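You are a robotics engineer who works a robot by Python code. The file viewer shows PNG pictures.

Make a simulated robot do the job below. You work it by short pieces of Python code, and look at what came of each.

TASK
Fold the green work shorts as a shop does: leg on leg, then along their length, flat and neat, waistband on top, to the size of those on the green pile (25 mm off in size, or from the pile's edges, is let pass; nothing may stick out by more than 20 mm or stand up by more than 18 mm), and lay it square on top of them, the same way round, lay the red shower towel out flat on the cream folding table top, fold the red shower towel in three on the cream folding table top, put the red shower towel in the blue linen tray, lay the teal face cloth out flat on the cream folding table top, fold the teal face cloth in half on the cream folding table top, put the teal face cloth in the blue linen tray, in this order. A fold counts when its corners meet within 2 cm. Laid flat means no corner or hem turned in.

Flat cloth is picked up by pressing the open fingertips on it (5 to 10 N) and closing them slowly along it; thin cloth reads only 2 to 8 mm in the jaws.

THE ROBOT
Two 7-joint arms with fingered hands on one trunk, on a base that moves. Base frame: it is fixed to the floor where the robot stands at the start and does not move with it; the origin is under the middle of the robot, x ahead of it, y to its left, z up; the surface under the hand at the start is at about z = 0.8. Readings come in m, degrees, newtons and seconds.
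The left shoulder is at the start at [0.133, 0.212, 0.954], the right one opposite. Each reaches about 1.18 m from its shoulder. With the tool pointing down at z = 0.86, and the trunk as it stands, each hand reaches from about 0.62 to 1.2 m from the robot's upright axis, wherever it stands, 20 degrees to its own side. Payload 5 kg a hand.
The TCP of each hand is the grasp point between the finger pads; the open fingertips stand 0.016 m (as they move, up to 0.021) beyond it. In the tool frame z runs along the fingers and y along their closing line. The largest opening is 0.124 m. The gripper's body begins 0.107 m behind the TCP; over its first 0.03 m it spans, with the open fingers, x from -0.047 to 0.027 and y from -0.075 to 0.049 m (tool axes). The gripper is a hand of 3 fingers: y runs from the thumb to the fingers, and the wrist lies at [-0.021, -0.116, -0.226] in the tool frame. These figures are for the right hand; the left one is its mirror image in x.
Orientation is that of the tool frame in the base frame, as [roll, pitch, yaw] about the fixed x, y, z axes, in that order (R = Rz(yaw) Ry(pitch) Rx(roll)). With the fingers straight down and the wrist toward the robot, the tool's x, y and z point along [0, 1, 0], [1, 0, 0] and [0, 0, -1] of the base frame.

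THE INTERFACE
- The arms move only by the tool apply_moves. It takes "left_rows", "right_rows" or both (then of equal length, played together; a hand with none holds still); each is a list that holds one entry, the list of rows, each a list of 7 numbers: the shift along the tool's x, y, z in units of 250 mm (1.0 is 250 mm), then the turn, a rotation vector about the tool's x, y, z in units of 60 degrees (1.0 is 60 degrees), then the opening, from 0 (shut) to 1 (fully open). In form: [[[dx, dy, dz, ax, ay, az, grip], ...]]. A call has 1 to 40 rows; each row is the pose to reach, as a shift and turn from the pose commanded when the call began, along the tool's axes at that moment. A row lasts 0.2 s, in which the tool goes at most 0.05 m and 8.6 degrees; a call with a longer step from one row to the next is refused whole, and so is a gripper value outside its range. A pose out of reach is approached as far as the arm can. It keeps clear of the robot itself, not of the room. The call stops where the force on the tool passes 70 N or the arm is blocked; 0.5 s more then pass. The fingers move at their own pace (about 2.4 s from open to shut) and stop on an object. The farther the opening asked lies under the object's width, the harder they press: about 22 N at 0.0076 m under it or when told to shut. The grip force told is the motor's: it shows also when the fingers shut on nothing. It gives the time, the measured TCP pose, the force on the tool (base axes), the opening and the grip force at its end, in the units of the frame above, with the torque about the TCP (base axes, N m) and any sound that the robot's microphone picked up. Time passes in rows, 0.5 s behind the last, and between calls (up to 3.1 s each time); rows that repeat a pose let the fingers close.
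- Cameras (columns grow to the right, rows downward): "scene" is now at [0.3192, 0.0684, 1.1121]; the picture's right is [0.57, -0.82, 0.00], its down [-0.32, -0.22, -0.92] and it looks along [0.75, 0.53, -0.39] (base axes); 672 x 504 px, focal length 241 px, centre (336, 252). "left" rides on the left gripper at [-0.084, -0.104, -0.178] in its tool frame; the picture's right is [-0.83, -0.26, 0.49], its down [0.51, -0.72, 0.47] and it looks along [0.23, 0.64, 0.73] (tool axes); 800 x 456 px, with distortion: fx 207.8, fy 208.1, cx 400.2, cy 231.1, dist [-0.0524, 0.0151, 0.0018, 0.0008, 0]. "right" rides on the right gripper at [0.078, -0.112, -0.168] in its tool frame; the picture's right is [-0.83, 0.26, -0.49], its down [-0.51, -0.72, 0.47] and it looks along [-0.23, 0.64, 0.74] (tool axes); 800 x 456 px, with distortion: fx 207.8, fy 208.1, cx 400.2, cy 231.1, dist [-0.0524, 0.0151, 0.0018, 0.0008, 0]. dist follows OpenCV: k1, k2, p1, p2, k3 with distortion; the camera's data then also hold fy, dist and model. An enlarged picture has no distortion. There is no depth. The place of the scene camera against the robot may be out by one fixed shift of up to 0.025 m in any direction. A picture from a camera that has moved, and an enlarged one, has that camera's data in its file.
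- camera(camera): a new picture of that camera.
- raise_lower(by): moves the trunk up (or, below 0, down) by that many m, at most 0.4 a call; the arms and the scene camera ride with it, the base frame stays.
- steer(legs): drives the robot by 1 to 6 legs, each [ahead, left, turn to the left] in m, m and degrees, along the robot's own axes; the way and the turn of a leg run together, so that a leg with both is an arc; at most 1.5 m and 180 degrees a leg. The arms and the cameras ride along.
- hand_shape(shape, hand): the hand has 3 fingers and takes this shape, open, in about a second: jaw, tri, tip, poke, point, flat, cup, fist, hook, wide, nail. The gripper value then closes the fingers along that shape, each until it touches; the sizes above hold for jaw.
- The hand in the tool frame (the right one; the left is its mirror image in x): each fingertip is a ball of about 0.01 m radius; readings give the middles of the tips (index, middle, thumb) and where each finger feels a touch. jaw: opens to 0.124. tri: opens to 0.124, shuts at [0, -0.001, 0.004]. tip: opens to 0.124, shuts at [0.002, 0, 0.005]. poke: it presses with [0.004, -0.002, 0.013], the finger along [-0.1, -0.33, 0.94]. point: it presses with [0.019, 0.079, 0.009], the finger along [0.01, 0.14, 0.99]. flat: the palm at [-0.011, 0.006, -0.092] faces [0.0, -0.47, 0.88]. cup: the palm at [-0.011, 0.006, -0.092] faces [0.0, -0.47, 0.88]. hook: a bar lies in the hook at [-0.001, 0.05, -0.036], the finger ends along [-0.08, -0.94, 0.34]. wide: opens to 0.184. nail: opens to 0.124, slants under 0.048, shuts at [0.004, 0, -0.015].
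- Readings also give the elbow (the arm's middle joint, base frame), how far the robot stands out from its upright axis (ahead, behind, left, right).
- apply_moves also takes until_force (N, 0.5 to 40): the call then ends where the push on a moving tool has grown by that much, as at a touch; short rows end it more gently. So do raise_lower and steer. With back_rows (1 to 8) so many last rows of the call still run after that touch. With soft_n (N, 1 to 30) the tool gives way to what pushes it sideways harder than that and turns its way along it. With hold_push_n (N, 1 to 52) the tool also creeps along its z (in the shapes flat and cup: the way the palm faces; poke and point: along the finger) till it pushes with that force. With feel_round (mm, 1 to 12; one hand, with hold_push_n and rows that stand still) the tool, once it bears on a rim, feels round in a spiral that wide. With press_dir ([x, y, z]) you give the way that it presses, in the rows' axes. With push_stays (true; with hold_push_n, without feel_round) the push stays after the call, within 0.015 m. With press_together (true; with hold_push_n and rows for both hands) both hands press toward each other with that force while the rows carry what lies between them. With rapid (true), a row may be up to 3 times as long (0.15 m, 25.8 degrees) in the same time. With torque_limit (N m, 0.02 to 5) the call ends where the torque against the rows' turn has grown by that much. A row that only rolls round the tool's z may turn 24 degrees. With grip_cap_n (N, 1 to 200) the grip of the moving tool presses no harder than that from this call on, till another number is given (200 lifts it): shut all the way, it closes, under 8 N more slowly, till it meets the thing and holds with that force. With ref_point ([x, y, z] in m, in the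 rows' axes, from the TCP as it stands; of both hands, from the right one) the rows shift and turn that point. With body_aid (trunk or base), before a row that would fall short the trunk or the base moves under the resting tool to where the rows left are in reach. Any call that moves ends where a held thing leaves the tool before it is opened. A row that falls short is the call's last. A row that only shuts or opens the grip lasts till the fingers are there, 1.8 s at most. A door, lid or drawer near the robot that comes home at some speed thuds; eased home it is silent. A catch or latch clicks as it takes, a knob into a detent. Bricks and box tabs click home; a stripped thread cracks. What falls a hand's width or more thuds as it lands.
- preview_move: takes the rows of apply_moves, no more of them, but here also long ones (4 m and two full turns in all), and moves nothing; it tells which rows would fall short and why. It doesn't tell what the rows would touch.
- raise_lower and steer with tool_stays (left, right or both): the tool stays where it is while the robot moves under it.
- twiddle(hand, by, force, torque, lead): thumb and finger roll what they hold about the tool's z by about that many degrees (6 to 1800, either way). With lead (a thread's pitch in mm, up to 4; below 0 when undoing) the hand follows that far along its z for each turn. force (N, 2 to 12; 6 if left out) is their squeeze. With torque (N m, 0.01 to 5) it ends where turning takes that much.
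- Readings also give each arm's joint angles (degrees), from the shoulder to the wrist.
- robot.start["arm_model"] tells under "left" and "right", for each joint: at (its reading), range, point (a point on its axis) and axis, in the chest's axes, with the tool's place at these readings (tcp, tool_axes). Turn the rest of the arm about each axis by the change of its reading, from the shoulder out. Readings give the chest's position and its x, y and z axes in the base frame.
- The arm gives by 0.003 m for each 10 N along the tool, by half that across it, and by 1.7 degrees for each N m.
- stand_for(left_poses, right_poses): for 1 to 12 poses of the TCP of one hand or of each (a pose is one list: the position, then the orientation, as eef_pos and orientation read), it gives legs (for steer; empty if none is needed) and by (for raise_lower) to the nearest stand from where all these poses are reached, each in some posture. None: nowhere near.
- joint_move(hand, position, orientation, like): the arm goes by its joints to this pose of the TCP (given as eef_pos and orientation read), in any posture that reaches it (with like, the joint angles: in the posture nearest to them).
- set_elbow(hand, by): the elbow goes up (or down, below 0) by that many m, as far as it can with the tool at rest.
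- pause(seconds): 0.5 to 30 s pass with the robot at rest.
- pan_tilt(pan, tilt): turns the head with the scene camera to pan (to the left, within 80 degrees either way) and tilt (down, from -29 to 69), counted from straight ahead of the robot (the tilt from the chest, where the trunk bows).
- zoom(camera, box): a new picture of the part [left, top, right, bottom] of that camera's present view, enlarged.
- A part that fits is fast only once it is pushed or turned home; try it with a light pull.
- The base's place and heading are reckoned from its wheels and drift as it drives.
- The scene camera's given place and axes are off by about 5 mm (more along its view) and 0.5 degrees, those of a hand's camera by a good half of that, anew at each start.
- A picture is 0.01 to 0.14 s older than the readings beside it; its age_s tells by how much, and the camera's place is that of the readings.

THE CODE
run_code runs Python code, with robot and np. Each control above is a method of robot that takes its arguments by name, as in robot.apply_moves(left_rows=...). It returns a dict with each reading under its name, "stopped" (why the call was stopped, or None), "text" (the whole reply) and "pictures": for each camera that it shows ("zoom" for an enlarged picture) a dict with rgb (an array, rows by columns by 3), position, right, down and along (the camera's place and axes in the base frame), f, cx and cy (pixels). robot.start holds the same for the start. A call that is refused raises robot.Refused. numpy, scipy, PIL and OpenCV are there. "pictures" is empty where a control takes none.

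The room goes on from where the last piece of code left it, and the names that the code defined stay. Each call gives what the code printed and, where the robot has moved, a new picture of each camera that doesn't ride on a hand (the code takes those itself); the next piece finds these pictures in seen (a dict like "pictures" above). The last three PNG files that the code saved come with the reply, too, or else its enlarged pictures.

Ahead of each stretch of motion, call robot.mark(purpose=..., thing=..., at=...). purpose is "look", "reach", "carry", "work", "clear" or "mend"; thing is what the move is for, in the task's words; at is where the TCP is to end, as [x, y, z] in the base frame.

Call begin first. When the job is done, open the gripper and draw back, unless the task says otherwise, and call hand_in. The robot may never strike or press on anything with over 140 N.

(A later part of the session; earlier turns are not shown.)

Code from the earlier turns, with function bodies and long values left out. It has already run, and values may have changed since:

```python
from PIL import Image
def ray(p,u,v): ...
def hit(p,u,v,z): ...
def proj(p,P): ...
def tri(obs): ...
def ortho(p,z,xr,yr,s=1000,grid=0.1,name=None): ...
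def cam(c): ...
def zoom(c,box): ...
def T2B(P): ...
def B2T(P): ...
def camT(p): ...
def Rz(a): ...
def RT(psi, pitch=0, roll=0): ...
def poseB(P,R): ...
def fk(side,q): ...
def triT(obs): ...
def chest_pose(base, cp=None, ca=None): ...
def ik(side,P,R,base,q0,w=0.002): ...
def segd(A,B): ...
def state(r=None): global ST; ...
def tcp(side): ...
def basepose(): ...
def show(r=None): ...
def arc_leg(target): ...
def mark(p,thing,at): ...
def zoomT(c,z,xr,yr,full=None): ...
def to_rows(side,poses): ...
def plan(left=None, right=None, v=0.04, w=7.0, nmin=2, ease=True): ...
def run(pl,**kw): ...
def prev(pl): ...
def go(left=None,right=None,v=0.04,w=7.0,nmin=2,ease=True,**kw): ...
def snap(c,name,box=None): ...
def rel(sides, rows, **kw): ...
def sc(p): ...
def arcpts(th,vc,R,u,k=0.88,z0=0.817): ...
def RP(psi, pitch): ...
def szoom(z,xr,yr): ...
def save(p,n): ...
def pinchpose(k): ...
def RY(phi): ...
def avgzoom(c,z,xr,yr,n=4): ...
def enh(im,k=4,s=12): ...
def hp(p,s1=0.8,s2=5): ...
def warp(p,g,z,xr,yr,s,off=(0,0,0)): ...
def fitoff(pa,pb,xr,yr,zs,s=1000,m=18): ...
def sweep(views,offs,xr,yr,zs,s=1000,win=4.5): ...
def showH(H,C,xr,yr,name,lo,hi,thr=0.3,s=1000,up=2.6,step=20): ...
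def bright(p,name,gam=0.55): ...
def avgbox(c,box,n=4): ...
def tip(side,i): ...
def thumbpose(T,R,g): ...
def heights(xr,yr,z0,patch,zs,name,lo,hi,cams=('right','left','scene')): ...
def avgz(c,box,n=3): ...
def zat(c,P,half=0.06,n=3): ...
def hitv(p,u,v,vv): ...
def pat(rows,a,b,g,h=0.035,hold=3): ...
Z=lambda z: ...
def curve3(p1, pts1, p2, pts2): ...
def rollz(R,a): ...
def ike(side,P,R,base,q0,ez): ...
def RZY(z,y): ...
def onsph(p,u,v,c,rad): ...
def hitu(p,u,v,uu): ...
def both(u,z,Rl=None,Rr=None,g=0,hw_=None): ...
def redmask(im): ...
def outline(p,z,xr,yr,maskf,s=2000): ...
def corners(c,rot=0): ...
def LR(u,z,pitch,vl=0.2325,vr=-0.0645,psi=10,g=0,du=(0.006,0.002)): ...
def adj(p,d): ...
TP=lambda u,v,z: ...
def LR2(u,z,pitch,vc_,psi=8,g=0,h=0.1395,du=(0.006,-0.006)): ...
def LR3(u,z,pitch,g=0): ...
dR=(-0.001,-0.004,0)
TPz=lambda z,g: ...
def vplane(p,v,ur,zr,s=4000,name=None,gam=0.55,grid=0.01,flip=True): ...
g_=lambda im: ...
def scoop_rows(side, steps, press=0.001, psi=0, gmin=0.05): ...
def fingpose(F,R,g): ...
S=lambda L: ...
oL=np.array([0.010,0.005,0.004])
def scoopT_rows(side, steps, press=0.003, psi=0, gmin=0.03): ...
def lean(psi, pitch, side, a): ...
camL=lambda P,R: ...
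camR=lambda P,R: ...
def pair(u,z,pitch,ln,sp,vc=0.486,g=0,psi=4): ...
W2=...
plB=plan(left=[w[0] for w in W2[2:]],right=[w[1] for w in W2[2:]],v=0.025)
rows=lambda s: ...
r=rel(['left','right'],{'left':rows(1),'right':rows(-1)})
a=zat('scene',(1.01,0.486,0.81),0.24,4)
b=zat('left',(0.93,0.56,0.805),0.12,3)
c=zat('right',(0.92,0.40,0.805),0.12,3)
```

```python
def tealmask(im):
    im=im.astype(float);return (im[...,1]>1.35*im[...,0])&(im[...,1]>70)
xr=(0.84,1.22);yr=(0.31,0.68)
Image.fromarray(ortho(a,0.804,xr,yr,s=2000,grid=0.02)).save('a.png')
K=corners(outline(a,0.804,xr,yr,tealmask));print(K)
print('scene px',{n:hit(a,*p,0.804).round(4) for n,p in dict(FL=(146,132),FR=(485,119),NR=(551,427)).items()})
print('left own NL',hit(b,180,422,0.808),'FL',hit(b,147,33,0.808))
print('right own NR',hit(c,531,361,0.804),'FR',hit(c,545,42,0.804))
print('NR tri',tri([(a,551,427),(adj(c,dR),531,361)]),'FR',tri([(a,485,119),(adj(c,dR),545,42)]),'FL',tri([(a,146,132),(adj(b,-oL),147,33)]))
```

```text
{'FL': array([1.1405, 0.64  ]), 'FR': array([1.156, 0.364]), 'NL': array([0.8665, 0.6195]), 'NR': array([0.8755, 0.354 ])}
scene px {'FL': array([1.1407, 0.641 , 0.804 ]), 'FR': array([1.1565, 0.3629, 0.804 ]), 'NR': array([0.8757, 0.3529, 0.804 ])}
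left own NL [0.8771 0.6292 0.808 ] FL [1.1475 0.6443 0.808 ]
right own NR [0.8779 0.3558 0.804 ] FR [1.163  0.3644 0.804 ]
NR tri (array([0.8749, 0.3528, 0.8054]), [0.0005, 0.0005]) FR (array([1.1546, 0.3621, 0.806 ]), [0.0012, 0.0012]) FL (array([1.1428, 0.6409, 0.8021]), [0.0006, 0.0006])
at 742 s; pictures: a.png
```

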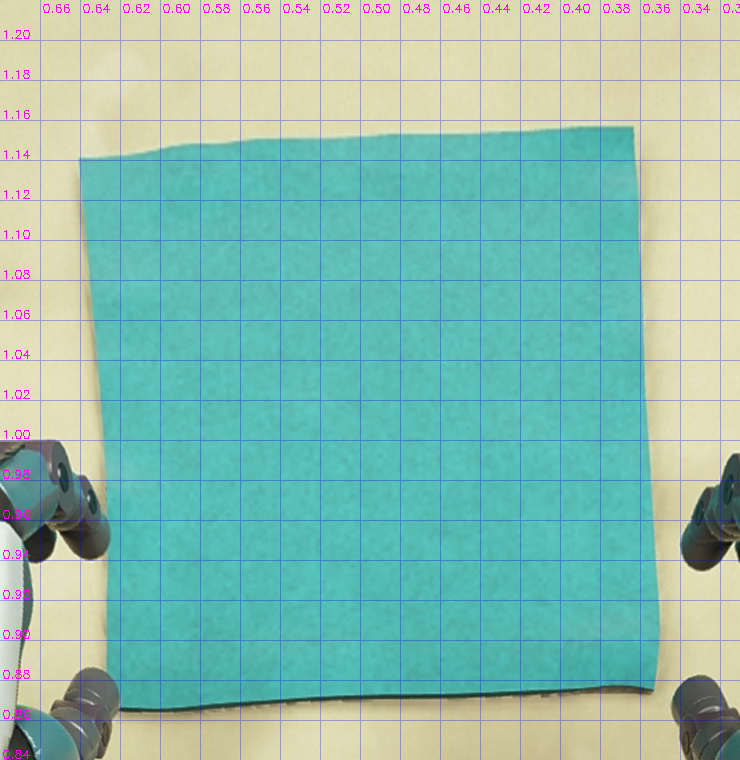

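```python
g0=0.27;half=0.0105+0.061*g0
RLp=RT(-1,-1);RRp=RT(6,-1)
oL2=np.array([0.008,0.004,0.004]);oR2=np.array([0.002,0.003,0])
PLp=np.array([1.1435+0.012-half,0.641-0.026,0.817])+oL2
PRp=np.array([1.1548+0.012-half,0.3625+0.024,0.817])+oR2
mark('reach','teal face cloth',PRp)
pl=plan(left=[((1.0,0.622,0.91),lean(-3,18,'left',4),0.28),(PLp+[-0.01,0,0.05],RLp,g0),(PLp+[0,0,0.022],RLp,g0)],
        right=[((1.0,0.37,0.905),lean(5,18,'right',4),0.28),(PRp+[-0.01,0,0.05],RRp,g0),(PRp+[0,0,0.022],RRp,g0)],v=0.035)
r=run(pl);show(r)
for s in('left','right'):
    print([tip(s,i).round(4) for i in range(3)])
b=zat('left',PLp+[0.01,0,-0.012],0.075,3);c=zat('right',PRp+[0.01,0,-0.012],0.075,3)
Image.fromarray(ortho(b,0.808,(1.08,1.21),(0.55,0.69),s=5000,grid=0.01)).save('b.png')
Image.fromarray(ortho(c,0.804,(1.08,1.21),(0.32,0.46),s=5000,grid=0.01)).save('c.png')
```

```text
t 744.9 stopped None base [0.2921 0.4863 0.    ]
left [1.1368 0.6198 0.8443] z [-0.02 -0.   -1.  ] y [ 1.   -0.02 -0.02] F [-0.1 -0.4  0.4] gap 0.0328 ff 0.1 
    q [98.6, 40.0, -82.4, 94.1, 44.4, -65.7, 60.5] elb [0.74 0.98 1.11]
right [1.1408 0.3893 0.8407] z [-0.02 -0.   -1.  ] y [ 0.99  0.1  -0.02] F [ 0.  -0.9  0.4] gap 0.0338 ff 0.1 
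    q [94.3, 36.1, -76.3, 92.2, 43.1, -67.0, 53.8] elb [0.74 0.02 1.08]
  > left joints allow a turn about the tool's z of: [200.0, -130.0]
  > right joints allow a turn about the tool's z of: [140.0, -190.0]
[array([1.1636, 0.6111, 0.8393]), array([1.1643, 0.6351, 0.8394]), array([1.1089, 0.6205, 0.8414])]
[array([1.1662, 0.4001, 0.8351]), array([1.1688, 0.3769, 0.8349]), array([1.113 , 0.3869, 0.8372])]
at 745 s; pictures: scene, b.png, c.png
```

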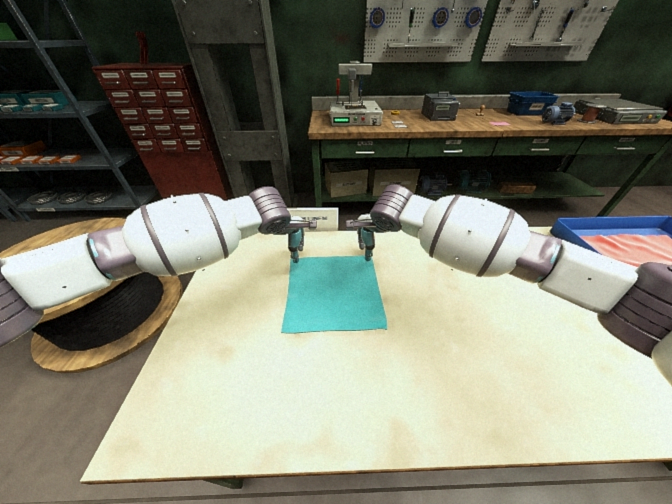

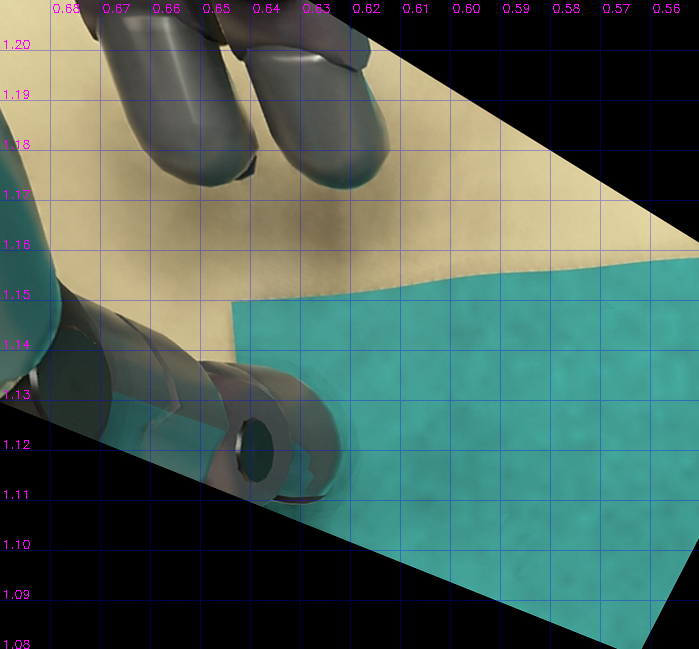

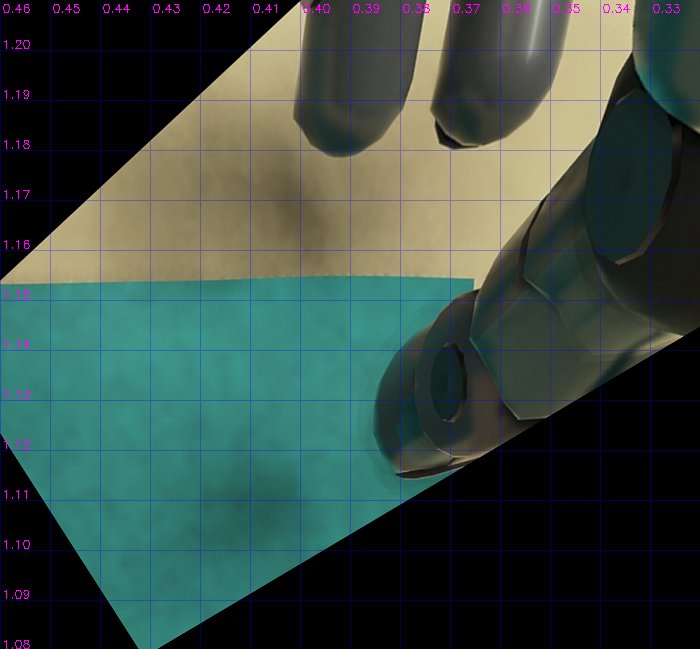

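```python
PL,_=tcp('left');PR,_=tcp('right')
r=go(left=[((PL[0],PL[1],0.8235),RLp,g0)],right=[((PR[0],PR[1],0.8195),RRp,g0)],v=0.01)
r=rel(['left','right'],[((0,0,0),g0)]*4,hold_push_n=5)
print(tcp('left')[0],tcp('right')[0],r['left_force'],r['right_force'])
dl=np.array([-1,0.017,0]);dr=np.array([-0.995,-0.105,0])
rw=lambda d:[(d*0.012*k/7,g0*(1-k/7)) for k in range(1,8)]+[(d*0.012,0)]
r=rel(['left','right'],{'left':rw(dl),'right':rw(dr)},hold_push_n=5)
show(r)
b=zat('left',tcp('left')[0],0.06,2);bright(b,'b.png',0.7)
c=zat('right',tcp('right')[0],0.06,2);bright(c,'c.png',0.7)
a=zat('scene',(1.03,0.49,0.81),0.22,2);bright(a,'a.png',0.8)
```

```text
[1.136  0.6197 0.8183] [1.14   0.3897 0.8148] [0.6, 0.1, 4.1] [0.3, -0.9, 4.9]
t 749.6 stopped None base [0.2921 0.4863 0.    ]
left [1.126  0.6201 0.8171] z [-0.01  0.   -1.  ] y [ 1.   -0.01 -0.01] F [4.9 0.4 6.8] gap 0.0102 ff 22.2 
    q [96.8, 40.3, -83.4, 95.0, 41.3, -64.7, 62.6] elb [0.73 0.98 1.1 ]
right [1.1295 0.3882 0.8119] z [-0.01  0.   -1.  ] y [ 0.99  0.1  -0.01] F [ 4.1 -1.8  5.8] gap 0.0095 ff 22.3 
    q [91.6, 36.6, -76.3, 93.1, 40.2, -65.6, 55.2] elb [0.73 0.02 1.06]
  > left joints allow a turn about the tool's z of: [200.0, -130.0]
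  > right joints allow a turn about the tool's z of: [140.0, -190.0]
at 750 s; pictures: scene, b.png, c.png, a.png
```

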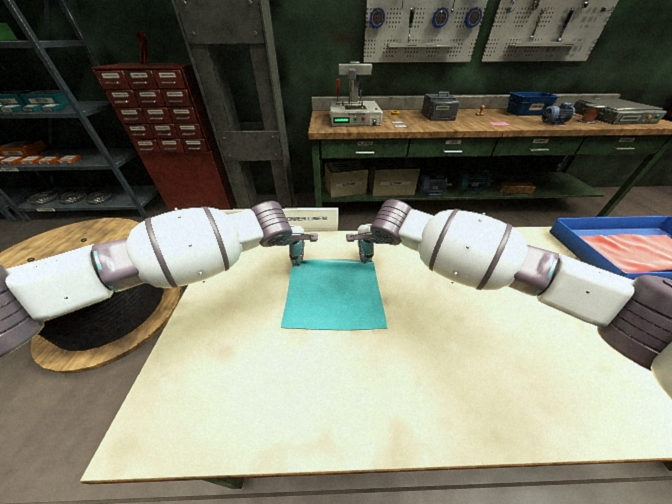

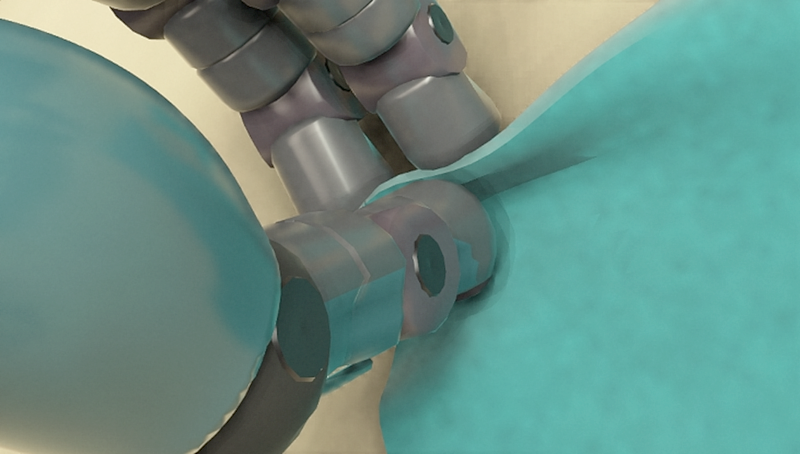

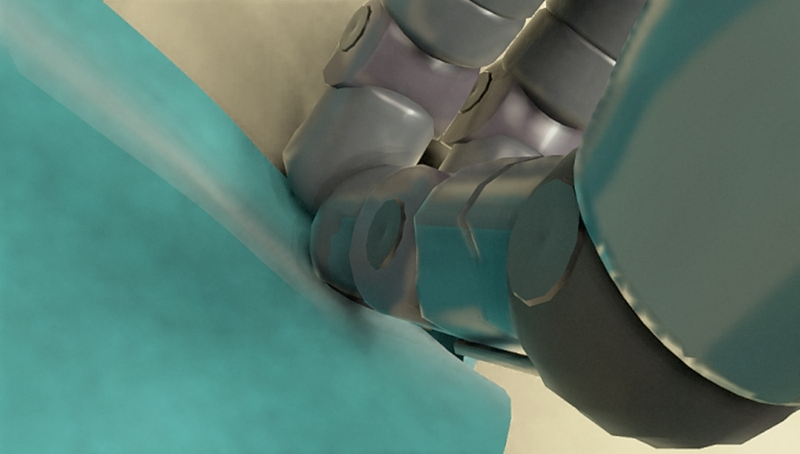

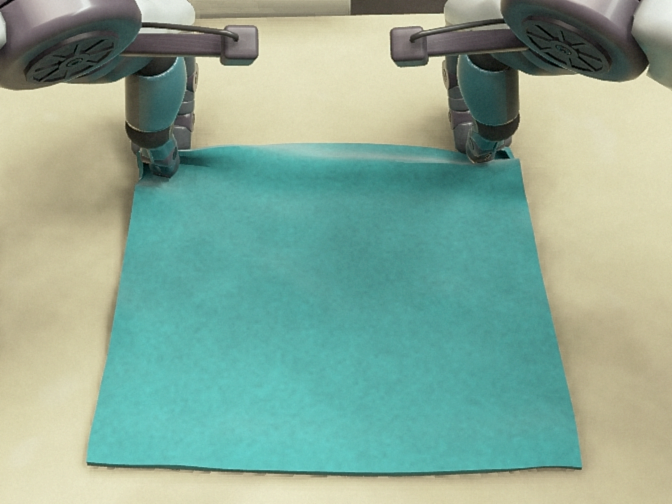

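```python
K=corners(outline(a,0.804,(0.84,1.0),yr,tealmask));print(K['NL'],K['NR'])
PL,_=tcp('left');PR,_=tcp('right')
mark('work','teal face cloth',(0.90,0.38,0.84))
def arcpt(P0,uf,rad,th,zc,v): return np.array([uf+rad*np.cos(np.radians(th)),v,zc+rad*np.sin(np.radians(th))])
L=[(PL+[-0.001,0,0.014],RLp,0)];Rr_=[(PR+[-0.001,0,0.014],RRp,0)]
for th,p in((30,3),(60,10),(85,17)):
    f=th/180
    L.append((arcpt(PL,1.018,0.102,th,0.816,0.620-0.014*f),lean(-1,p,'left',6*th/85),0))
    Rr_.append((arcpt(PR,1.018,0.104,th,0.812,0.388-0.011*f),lean(6,p,'right',6*th/85),0))
r=go(left=L,right=Rr_,v=0.018);show(r)
b=zat('left',tcp('left')[0]+[0,-0.02,-0.02],0.09,2);bright(b,'b.png',0.7)
c=zat('right',tcp('right')[0]+[0,0.02,-0.02],0.09,2);bright(c,'c.png',0.7)
a=zat('scene',(0.98,0.49,0.85),0.2,2);bright(a,'a.png',0.8)
```

```text
[0.8815 0.629 ] [0.878 0.353]
t 752.3 stopped None base [0.2921 0.4863 0.    ]
left [1.026  0.6142 0.9147] z [ 0.28 -0.11 -0.95] y [0.96 0.02 0.28] F [ 0.1 -0.3  0. ] gap 0.0096 ff 21.8 
    q [93.2, 52.7, -79.5, 122.7, 22.0, -68.8, 80.9] elb [0.66 1.06 1.1 ]
right [1.0261 0.3821 0.9126] z [ 0.29  0.13 -0.95] y [0.95 0.08 0.3 ] F [-0.3 -0.6  0.3] gap 0.005 ff 22.1 
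    q [86.2, 50.2, -71.7, 122.1, 21.4, -67.1, 72.9] elb [ 0.66 -0.07  1.07]
  > left joints allow a turn about the tool's z of: [60.0, -100.0]
  > right joints allow a turn about the tool's z of: [100.0, -240.0]
at 752 s; pictures: scene, b.png, c.png, a.png
```

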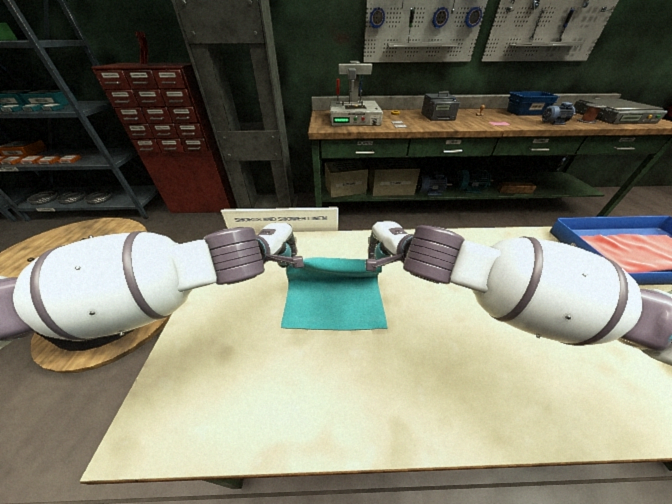

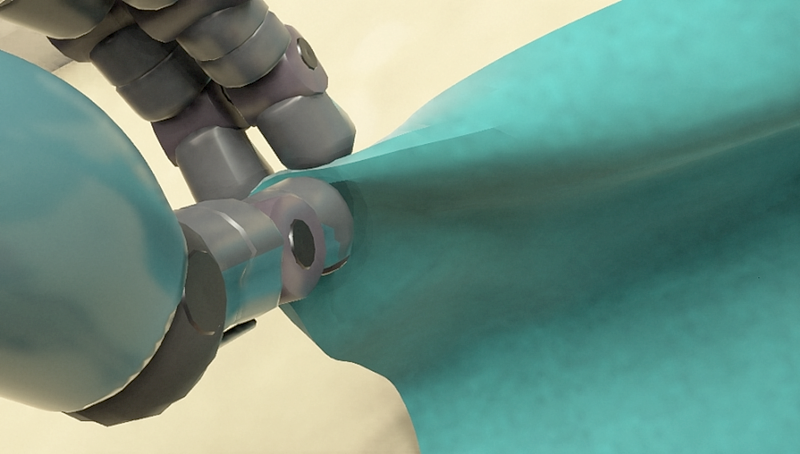

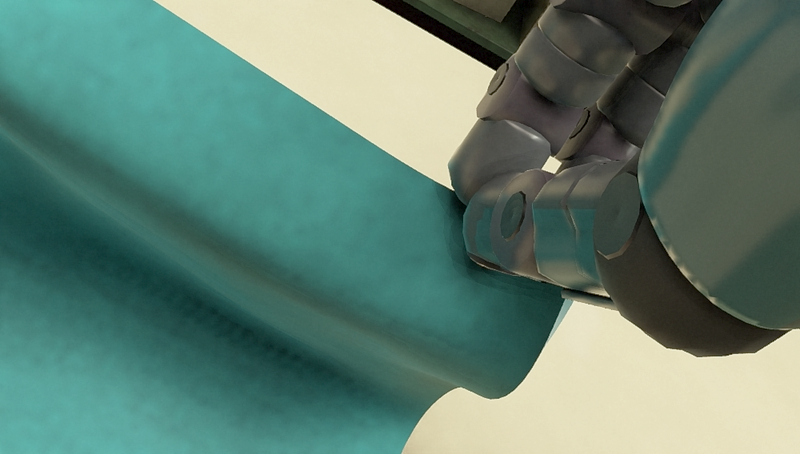

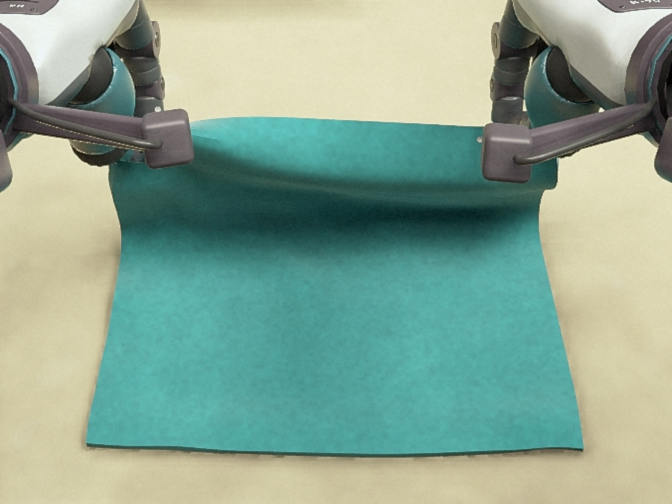

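```python
L=[((0.985,0.612,0.912),lean(-1,28,'left',6),0),((0.945,0.610,0.889),lean(-1,40,'left',6),0),((0.925,0.609,0.866),lean(-1,46,'left',6),0)]
Rr_=[((0.977,0.380,0.912),lean(4,28,'right',6),0),((0.932,0.379,0.889),lean(3,40,'right',6),0),((0.908,0.378,0.864),lean(2,46,'right',6),0)]
pl=plan(left=L,right=Rr_,v=0.016,w=5);r=prev(pl)
r=run(pl);show(r)
b=zat('left',tcp('left')[0]+[0,-0.02,-0.02],0.1,2);bright(b,'b.png',0.6)
c=zat('right',tcp('right')[0]+[0,0.02,-0.02],0.1,2);bright(c,'c.png',0.6)
a=zat('scene',(0.96,0.49,0.83),0.2,3);bright(a,'a.png',0.8)
```

```text
rows 10 every row is in reach
left fingertips at the last pose, as now bent (base frame): [[0.683, 0.88, 0.874], [0.674, 0.901, 0.87], [0.666, 0.88, 0.86]]
right fingertips at the last pose, as now bent (base frame): [[0.736, 0.67, 0.869], [0.744, 0.648, 0.866], [0.728, 0.661, 0.862]]
t 754.9 stopped None base [0.2921 0.4863 0.    ]
left [0.9249 0.6086 0.8655] z [ 0.72 -0.09 -0.69] y [0.69 0.06 0.72] F [-0.  -0.1 -0.1] gap 0.0094 ff 22.2 
    q [72.7, 54.8, -87.8, 132.7, -37.5, -77.4, 102.2] elb [0.58 1.07 1.02]
right [0.9085 0.3786 0.8626] z [ 0.72  0.1  -0.69] y [ 0.69 -0.06  0.72] F [-0.2 -0.7  0.4] gap 0.0049 ff 22.0 
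    q [62.7, 52.7, -78.7, 133.7, -40.2, -75.7, 97.0] elb [ 0.56 -0.09  0.98]
  > left joints allow a turn about the tool's z of: [110.0, -140.0]
  > right joints allow a turn about the tool's z of: [140.0, -120.0]
at 755 s; pictures: scene, b.png, c.png, a.png
```

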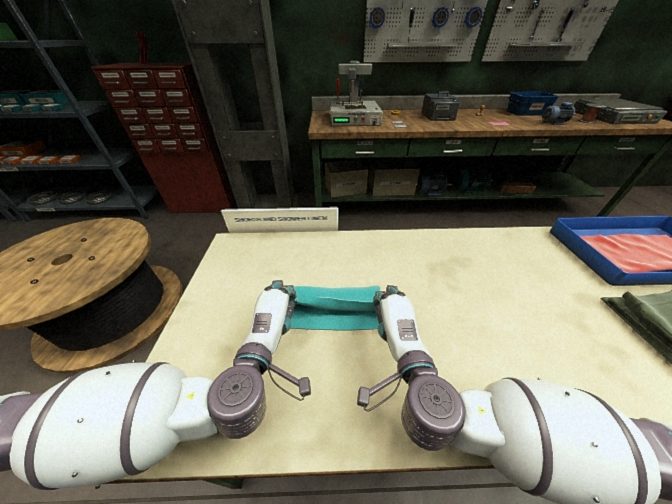

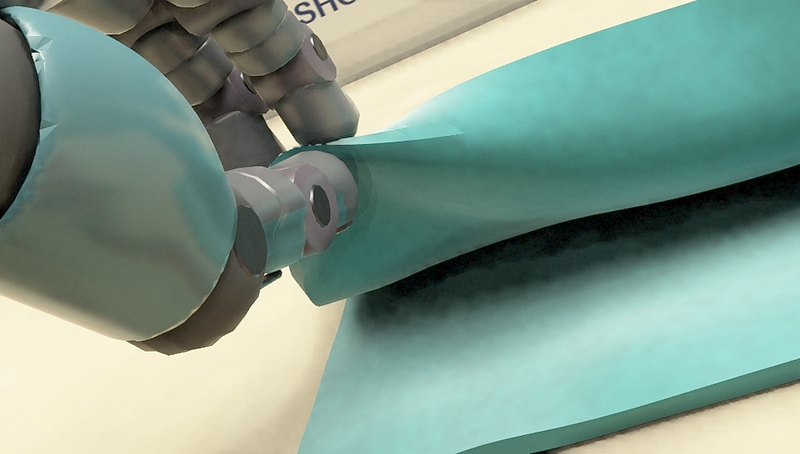

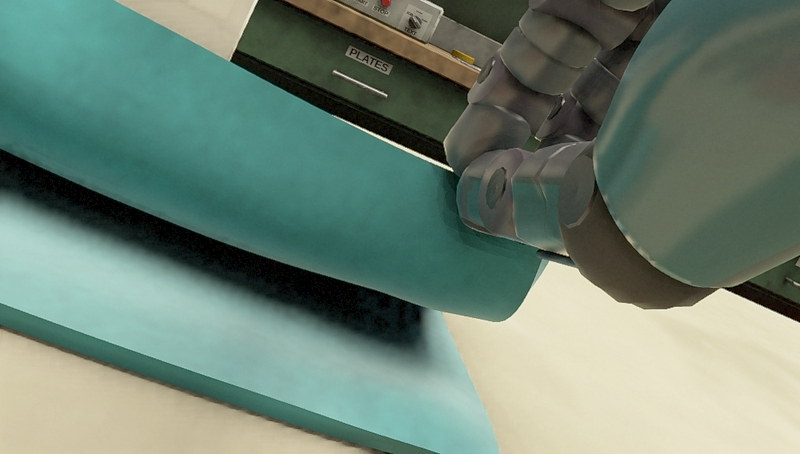

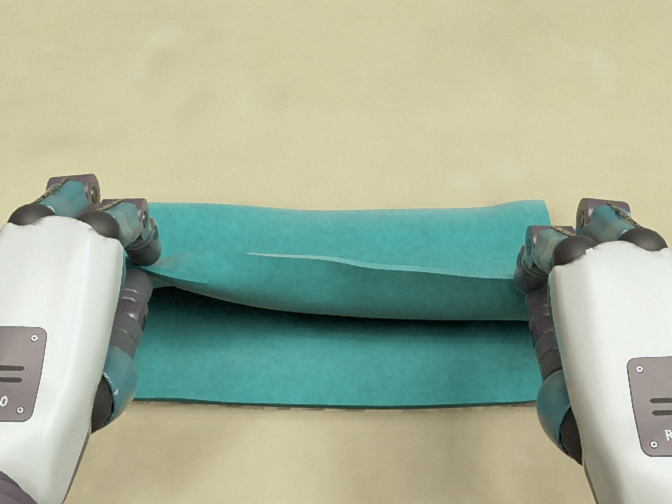

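```python
for z in(0.812,0.82,0.828):
    print(z,[hit(a,x,y,z).round(3)[:2] for x,y in((150,203),(230,205),(330,211),(430,209),(535,200))])
print('near hem',[hit(a,x,y,0.804).round(4)[:2] for x,y in((140,399),(250,402),(380,404),(530,401))])
print('nose',[hitu(a,x,y,0.925).round(3) for x,y in((250,304),(380,319),(520,321))])
bl=adj(b,-oL2);cr=adj(c,-oR2)
print(curve3(a,[(380,319),(450,320),(520,321)],cr,[(0,150),(100,200),(200,240),(300,272),(400,302),(500,321)]))
print(curve3(a,[(380,268),(450,274),(510,278)],cr,[(125,0),(200,45),(300,98),(400,145),(455,172)]))
print(curve3(a,[(180,289),(230,301),(280,310)],bl,[(320,306),(400,280),(480,250),(560,222),(680,197),(800,165)]))
```

```text
0.812 [array([1.013, 0.61 ]), array([1.011, 0.558]), array([1.006, 0.494]), array([1.008, 0.43 ]), array([1.015, 0.363])]
0.82 [array([1.006, 0.608]), array([1.004, 0.557]), array([1.   , 0.494]), array([1.001, 0.431]), array([1.009, 0.364])]
0.828 [array([0.999, 0.606]), array([0.998, 0.556]), array([0.993, 0.494]), array([0.995, 0.432]), array([1.002, 0.366])]
near hem [array([0.8785, 0.5989]), array([0.8766, 0.5375]), array([0.8755, 0.4653]), array([0.8773, 0.3819])]
nose [array([0.925, 0.539, 0.827]), array([0.925, 0.464, 0.813]), array([0.925, 0.383, 0.811])]
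[array([0.9255, 0.4645, 0.8118]), array([0.9237, 0.4237, 0.8136]), array([0.9195, 0.3841, 0.8186])]
[array([0.9253, 0.4654, 0.8608]), array([0.923 , 0.4266, 0.8586]), array([0.9205, 0.3937, 0.8583])]
[array([0.945 , 0.5829, 0.8139]), array([0.933 , 0.5519, 0.8189]), array([0.9285, 0.5226, 0.8165])]
at 755 s; pictures: none, as the robot has not moved
```

```python
mark('clear','teal face cloth',(0.85,0.36,0.89))
rows=lambda s:[((-0.003,0,-0.003),0.0),((-0.008,0,-0.008),0.0),((-0.012,0,-0.012),0.08),((-0.017,0,-0.014),0.17),((-0.026,0,-0.014),0.24),((-0.038,s*0.001,-0.012),0.27),((-0.052,s*0.003,-0.008),0.27),((-0.062,s*0.008,0.004),0.27),((-0.062,s*0.018,0.028),0.27)]
r=rel(['left','right'],{'left':rows(1),'right':rows(-1)});show(r)
a=zat('scene',(0.95,0.49,0.81),0.2,4);bright(a,'a.png',0.8)
b=zat('left',(0.91,0.59,0.81),0.1,3);bright(b,'b.png',0.6)
c=zat('right',(0.91,0.39,0.81),0.1,3);bright(c,'c.png',0.6)
```

```text
t 757.4 stopped None base [0.2921 0.4863 0.    ]
left [0.863  0.6265 0.8936] z [ 0.72 -0.09 -0.69] y [0.7  0.06 0.72] F [-0.1 -0.3 -0.1] gap 0.0301 ff 0.0 
    q [70.8, 60.0, -89.4, 141.8, -40.0, -81.3, 100.8] elb [0.55 1.09 1.03]
right [0.8457 0.3606 0.8907] z [ 0.72  0.1  -0.69] y [ 0.69 -0.05  0.72] F [-0.8 -0.7  0.2] gap 0.0305 ff 0.0 
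    q [60.0, 57.7, -80.2, 142.8, -43.0, -79.9, 95.9] elb [ 0.52 -0.11  0.99]
  > left joints allow a turn about the tool's z of: [300.0, -130.0]
  > right joints allow a turn about the tool's z of: [130.0, -300.0]
at 757 s; pictures: scene, a.png, b.png, c.png
```

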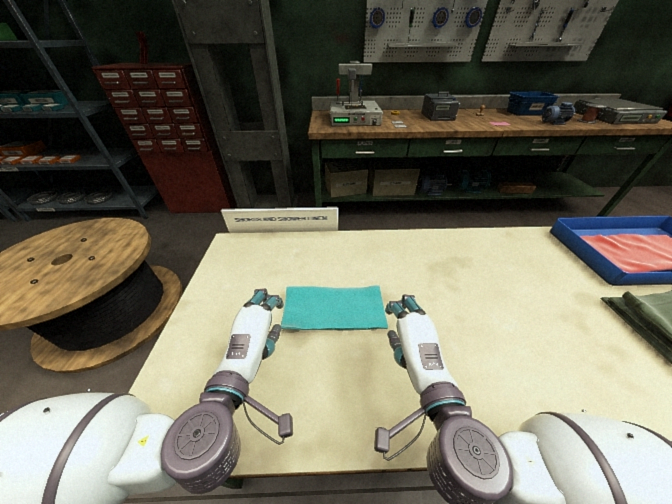

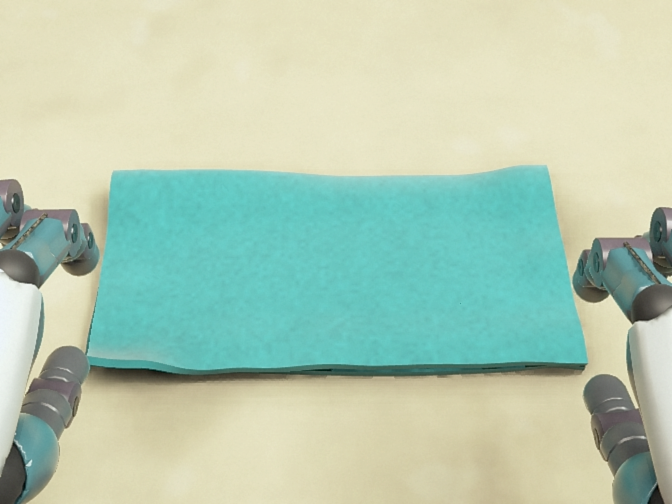

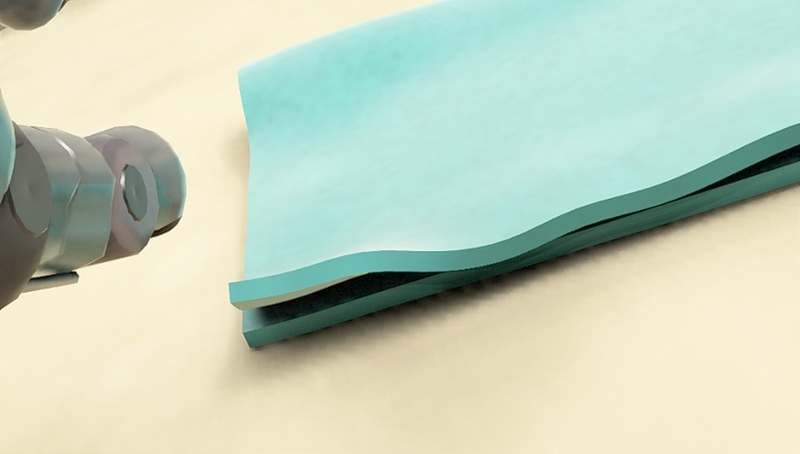

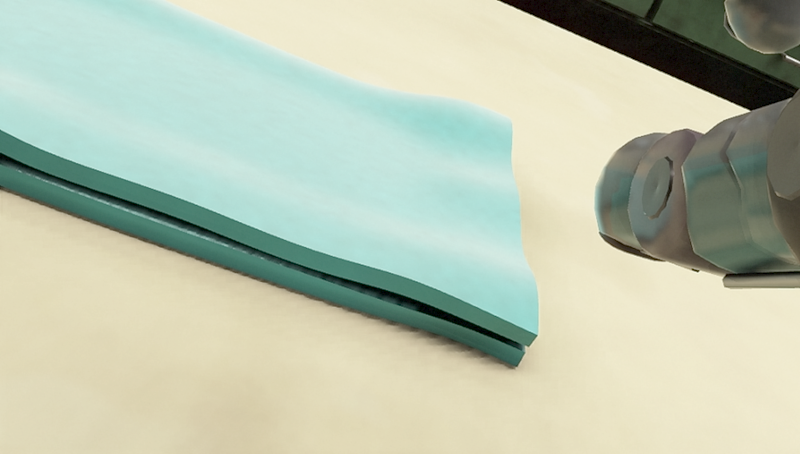

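```python
print([hit(a,x,y,0.818).round(4) for x,y in((112,171),(150,170),(510,168),(547,166))])
bl=adj(b,-oL2);cr=adj(c,-oR2)
print('NL top',tri([(a,87,357),(bl,229,283)]),'NL low',hit(bl,242,332,0.804),'NR top',tri([(a,586,363),(cr,538,335)]),'NR low',hit(cr,525,352,0.804))
g0=0.25;half=0.0105+0.061*g0
RLp=RT(-3,-5);RRp=RT(3,-5)
PLp=np.array([1.0125+0.013-half,0.634-0.026,0.819])+[0.0075,0.0025,0.004]
PRp=np.array([1.014+0.013-half,0.358+0.026,0.819])+[-0.001,0.003,0]
mark('reach','teal face cloth',PRp)
pl=plan(left=[((0.93,0.62,0.90),lean(-2,22,'left',3),0.26),(PLp+[-0.008,0,0.05],RT(-3,0),g0),(PLp+[0,0,0.028],RLp,g0)],
        right=[((0.92,0.375,0.897),lean(2,22,'right',3),0.26),(PRp+[-0.008,0,0.05],RT(3,0),g0),(PRp+[0,0,0.028],RRp,g0)],v=0.03)
r=run(pl);show(r)
for s in('left','right'):
    print([tip(s,i).round(4) for i in range(3)])
b=zat('left',PLp+[0.005,0,-0.01],0.075,3);c=zat('right',PRp+[0.005,0,-0.01],0.075,3)
Image.fromarray(ortho(b,0.819,(0.95,1.08),(0.54,0.68),s=5000,grid=0.01)).save('b.png')
Image.fromarray(ortho(c,0.815,(0.95,1.08),(0.32,0.46),s=5000,grid=0.01)).save('c.png')
e=zat('left',PRp+[0.0,0,-0.005],0.07,3);bright(e,'a.png',0.7)
```

```text
[array([1.0055, 0.6308, 0.818 ]), array([1.0064, 0.6071, 0.818 ]), array([1.0081, 0.3808, 0.818 ]), array([1.0097, 0.3573, 0.818 ])]
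NL top (array([0.8731, 0.6228, 0.8224]), [0.0006, 0.0006]) NL low [0.8828 0.6285 0.804 ] NR top (array([0.8765, 0.3525, 0.8104]), [0.0004, 0.0004]) NR low [0.8791 0.3522 0.804 ]
t 759.7 stopped None base [0.2921 0.4863 0.1   ]
left [1.0079 0.611  0.8515] z [-0.08  0.01 -1.  ] y [ 1.   -0.05 -0.08] F [ 0.1 -0.   0.7] gap 0.0296 ff 0.0 
    q [95.4, 46.9, -80.6, 113.1, 44.0, -75.0, 66.1] elb [0.69 1.02 1.1 ]
right [1.0007 0.3864 0.8477] z [-0.09 -0.   -1.  ] y [ 0.99  0.05 -0.09] F [ 0.2 -0.7  0.4] gap 0.0302 ff 0.1 
    q [86.1, 42.7, -69.7, 113.4, 39.8, -81.8, 62.8] elb [ 0.69 -0.03  1.04]
  > left joints allow a turn about the tool's z of: [220.0, -110.0]
  > right joints allow a turn about the tool's z of: [110.0, -220.0]
[array([1.0319, 0.6019, 0.8443]), array([1.034 , 0.625 , 0.8448]), array([0.9807, 0.6122, 0.8498])]
[array([1.0243, 0.3962, 0.8409]), array([1.0258, 0.3716, 0.8402]), array([0.9732, 0.3852, 0.8461])]
at 760 s; pictures: scene, b.png, c.png, a.png
```

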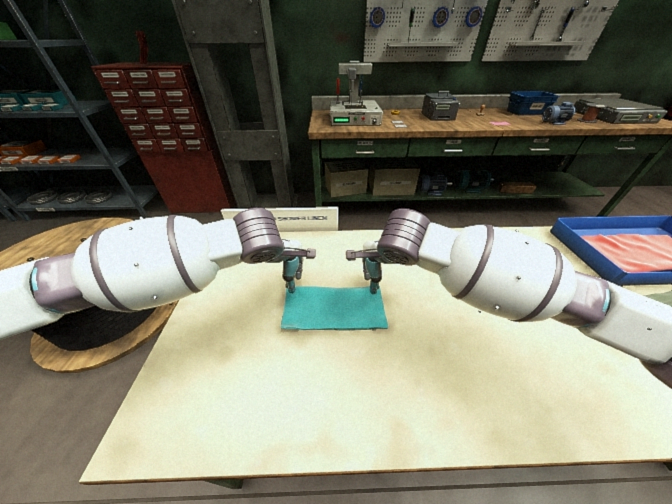

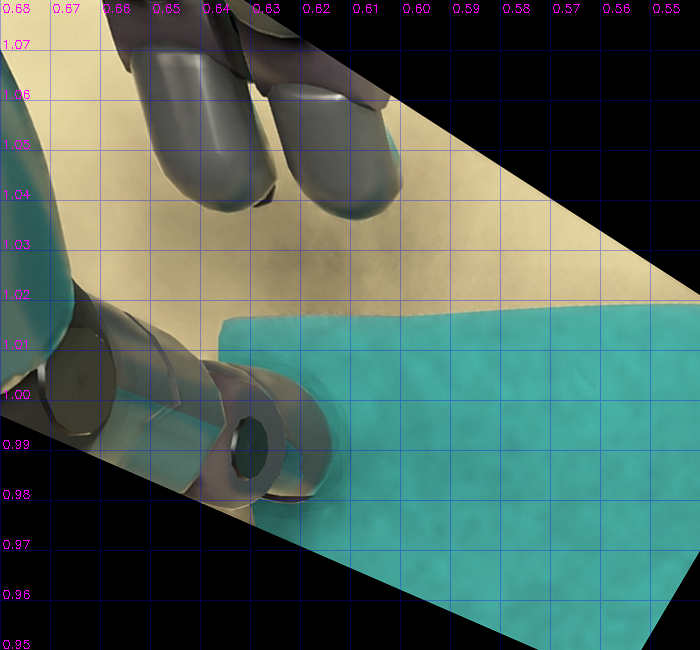

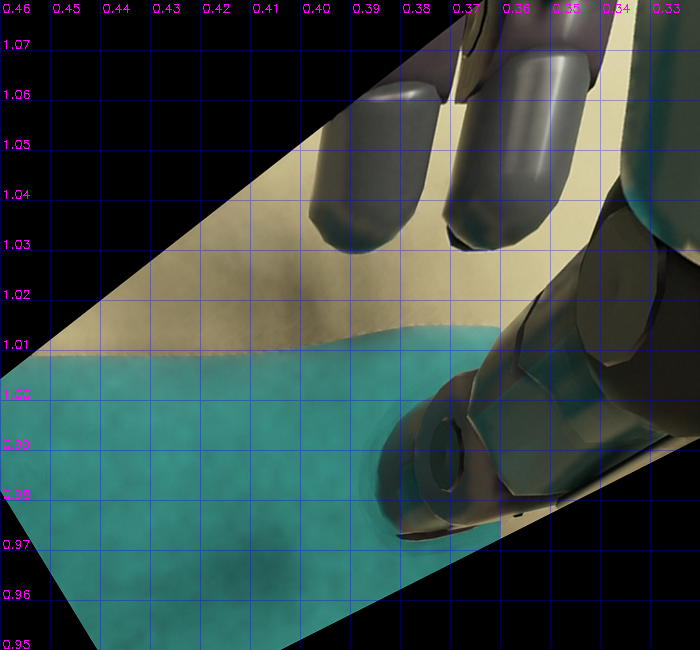

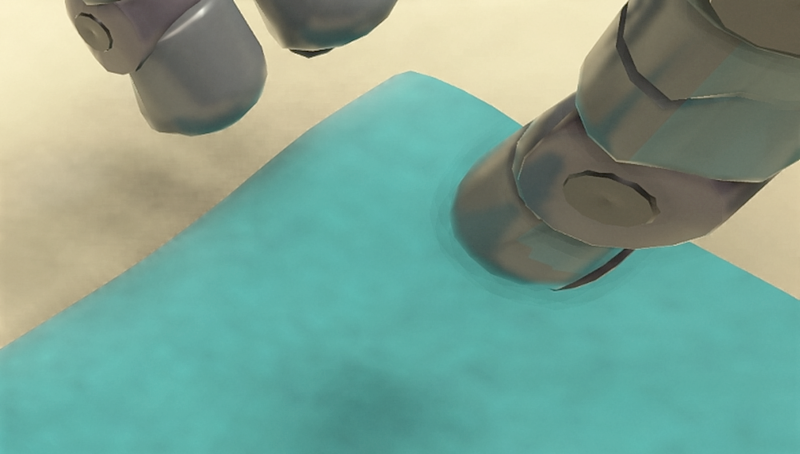

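```python
PL,_=tcp('left');PR,_=tcp('right')
r=go(left=[((PL[0]-0.003,PL[1],0.8235),RLp,g0)],right=[((PR[0],PR[1],0.8195),RRp,g0)],v=0.01)
r=rel(['left','right'],[((0,0,0),g0)]*3,hold_push_n=3.5)
show(r)
for s in('left','right'):
    print([tip(s,i).round(4) for i in range(3)])
e=zat('left',tcp('right')[0]+[0.005,0,-0.005],0.06,3);bright(e,'c.png',0.7)
e=zat('right',tcp('left')[0]+[0.0,0,-0.005],0.06,3);bright(e,'b.png',0.7)
```

```text
t 762.5 stopped None base [0.2921 0.4863 0.1   ]
left [1.0045 0.6115 0.8207] z [-0.09  0.01 -1.  ] y [ 0.99 -0.05 -0.09] F [-0.1  0.4  1.3] gap 0.0322 ff 0.0 
    q [92.9, 46.6, -81.1, 112.0, 41.8, -73.4, 66.4] elb [0.69 1.02 1.09]
right [1.0004 0.3865 0.8172] z [-0.09 -0.   -1.  ] y [ 1.    0.05 -0.09] F [ 0.3 -1.   1.9] gap 0.0331 ff 0.1 
    q [83.8, 42.3, -70.4, 112.0, 37.2, -79.6, 63.0] elb [ 0.69 -0.02  1.03]
  > left_mean force: [0.26, 0.07, 1.09]
  > right_mean force: [0.44, -0.81, 1.2]
  > left joints allow a turn about the tool's z of: [220.0, -110.0]
  > right joints allow a turn about the tool's z of: [110.0, -220.0]
[array([1.0285, 0.6023, 0.8133]), array([1.0306, 0.6255, 0.8138]), array([0.9774, 0.6126, 0.8201])]
[array([1.0241, 0.3963, 0.8105]), array([1.0255, 0.3716, 0.8097]), array([0.9725, 0.3855, 0.8169])]
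at 762 s; pictures: scene, c.png, b.png
```

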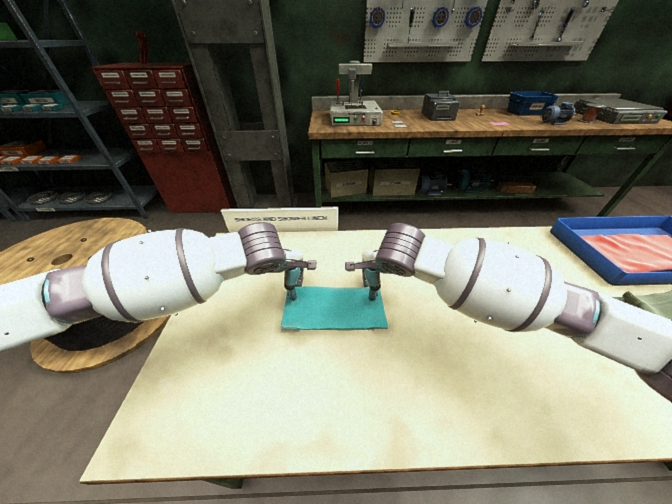

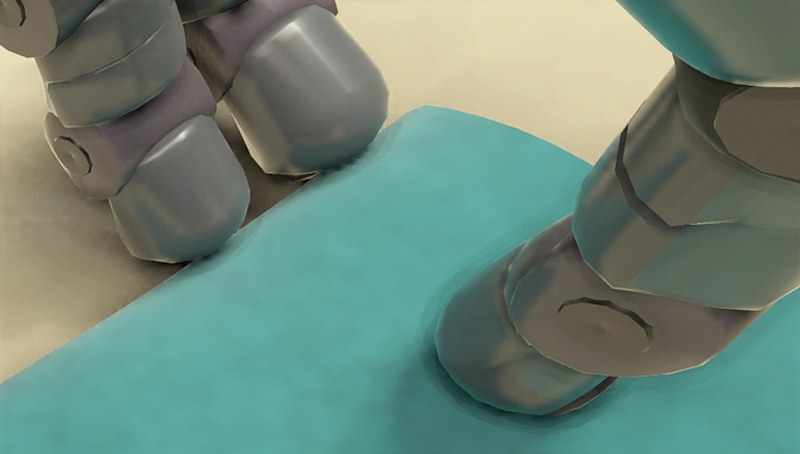

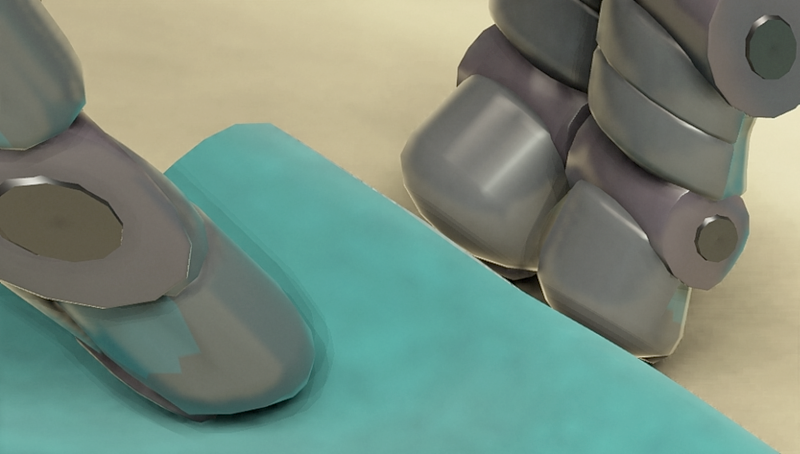

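```python
st=[(-2.5,0.25),(-3,0.21),(-3.3,0.17),(-3.3,0.135),(1,0.105),(6,0.075),(8,0.035),(8,0.0)]
pl={'left':scoop_rows('left',st,press=0.003,psi=-3,gmin=0.04),'right':scoop_rows('right',st,press=0.003,psi=3,gmin=0.04)}
r=run(pl);show(r)
for s in('left','right'):
    print([tip(s,i).round(4) for i in range(3)])
e=zat('left',tcp('right')[0]+[0.0,0,-0.005],0.06,3);bright(e,'c.png',0.7)
e=zat('right',tcp('left')[0]+[0.0,0,-0.005],0.06,3);bright(e,'b.png',0.7)
a=zat('scene',(0.95,0.49,0.81),0.2,3);bright(a,'a.png',0.8)
```

```text
t 765.0 stopped None base [0.2921 0.4863 0.    ]
left [0.9917 0.611  0.8249] z [ 0.15 -0.01 -0.99] y [ 0.99 -0.05  0.15] F [ 3.4 -0.6  6.9] gap 0.0074 ff 21.7 
    q [88.2, 50.1, -81.9, 120.1, 22.8, -70.6, 75.4] elb [0.66 1.04 1.07]
right [0.9871 0.3856 0.8186] z [ 0.14  0.01 -0.99] y [0.99 0.06 0.14] F [ 2.1 -0.9  4.2] gap 0.0094 ff 21.9 
    q [78.7, 45.6, -71.3, 119.7, 20.2, -75.6, 69.5] elb [ 0.65 -0.04  1.01]
  > left joints allow a turn about the tool's z of: [240.0, -100.0]
  > right joints allow a turn about the tool's z of: [50.0, -240.0]
[array([1.0033, 0.6015, 0.8221]), array([1.0014, 0.6257, 0.8233]), array([0.9826, 0.6103, 0.8228])]
[array([1.0003, 0.3953, 0.8161]), array([1.0016, 0.371 , 0.8165]), array([0.9772, 0.3858, 0.8149])]
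at 765 s; pictures: scene, c.png, b.png, a.png
```

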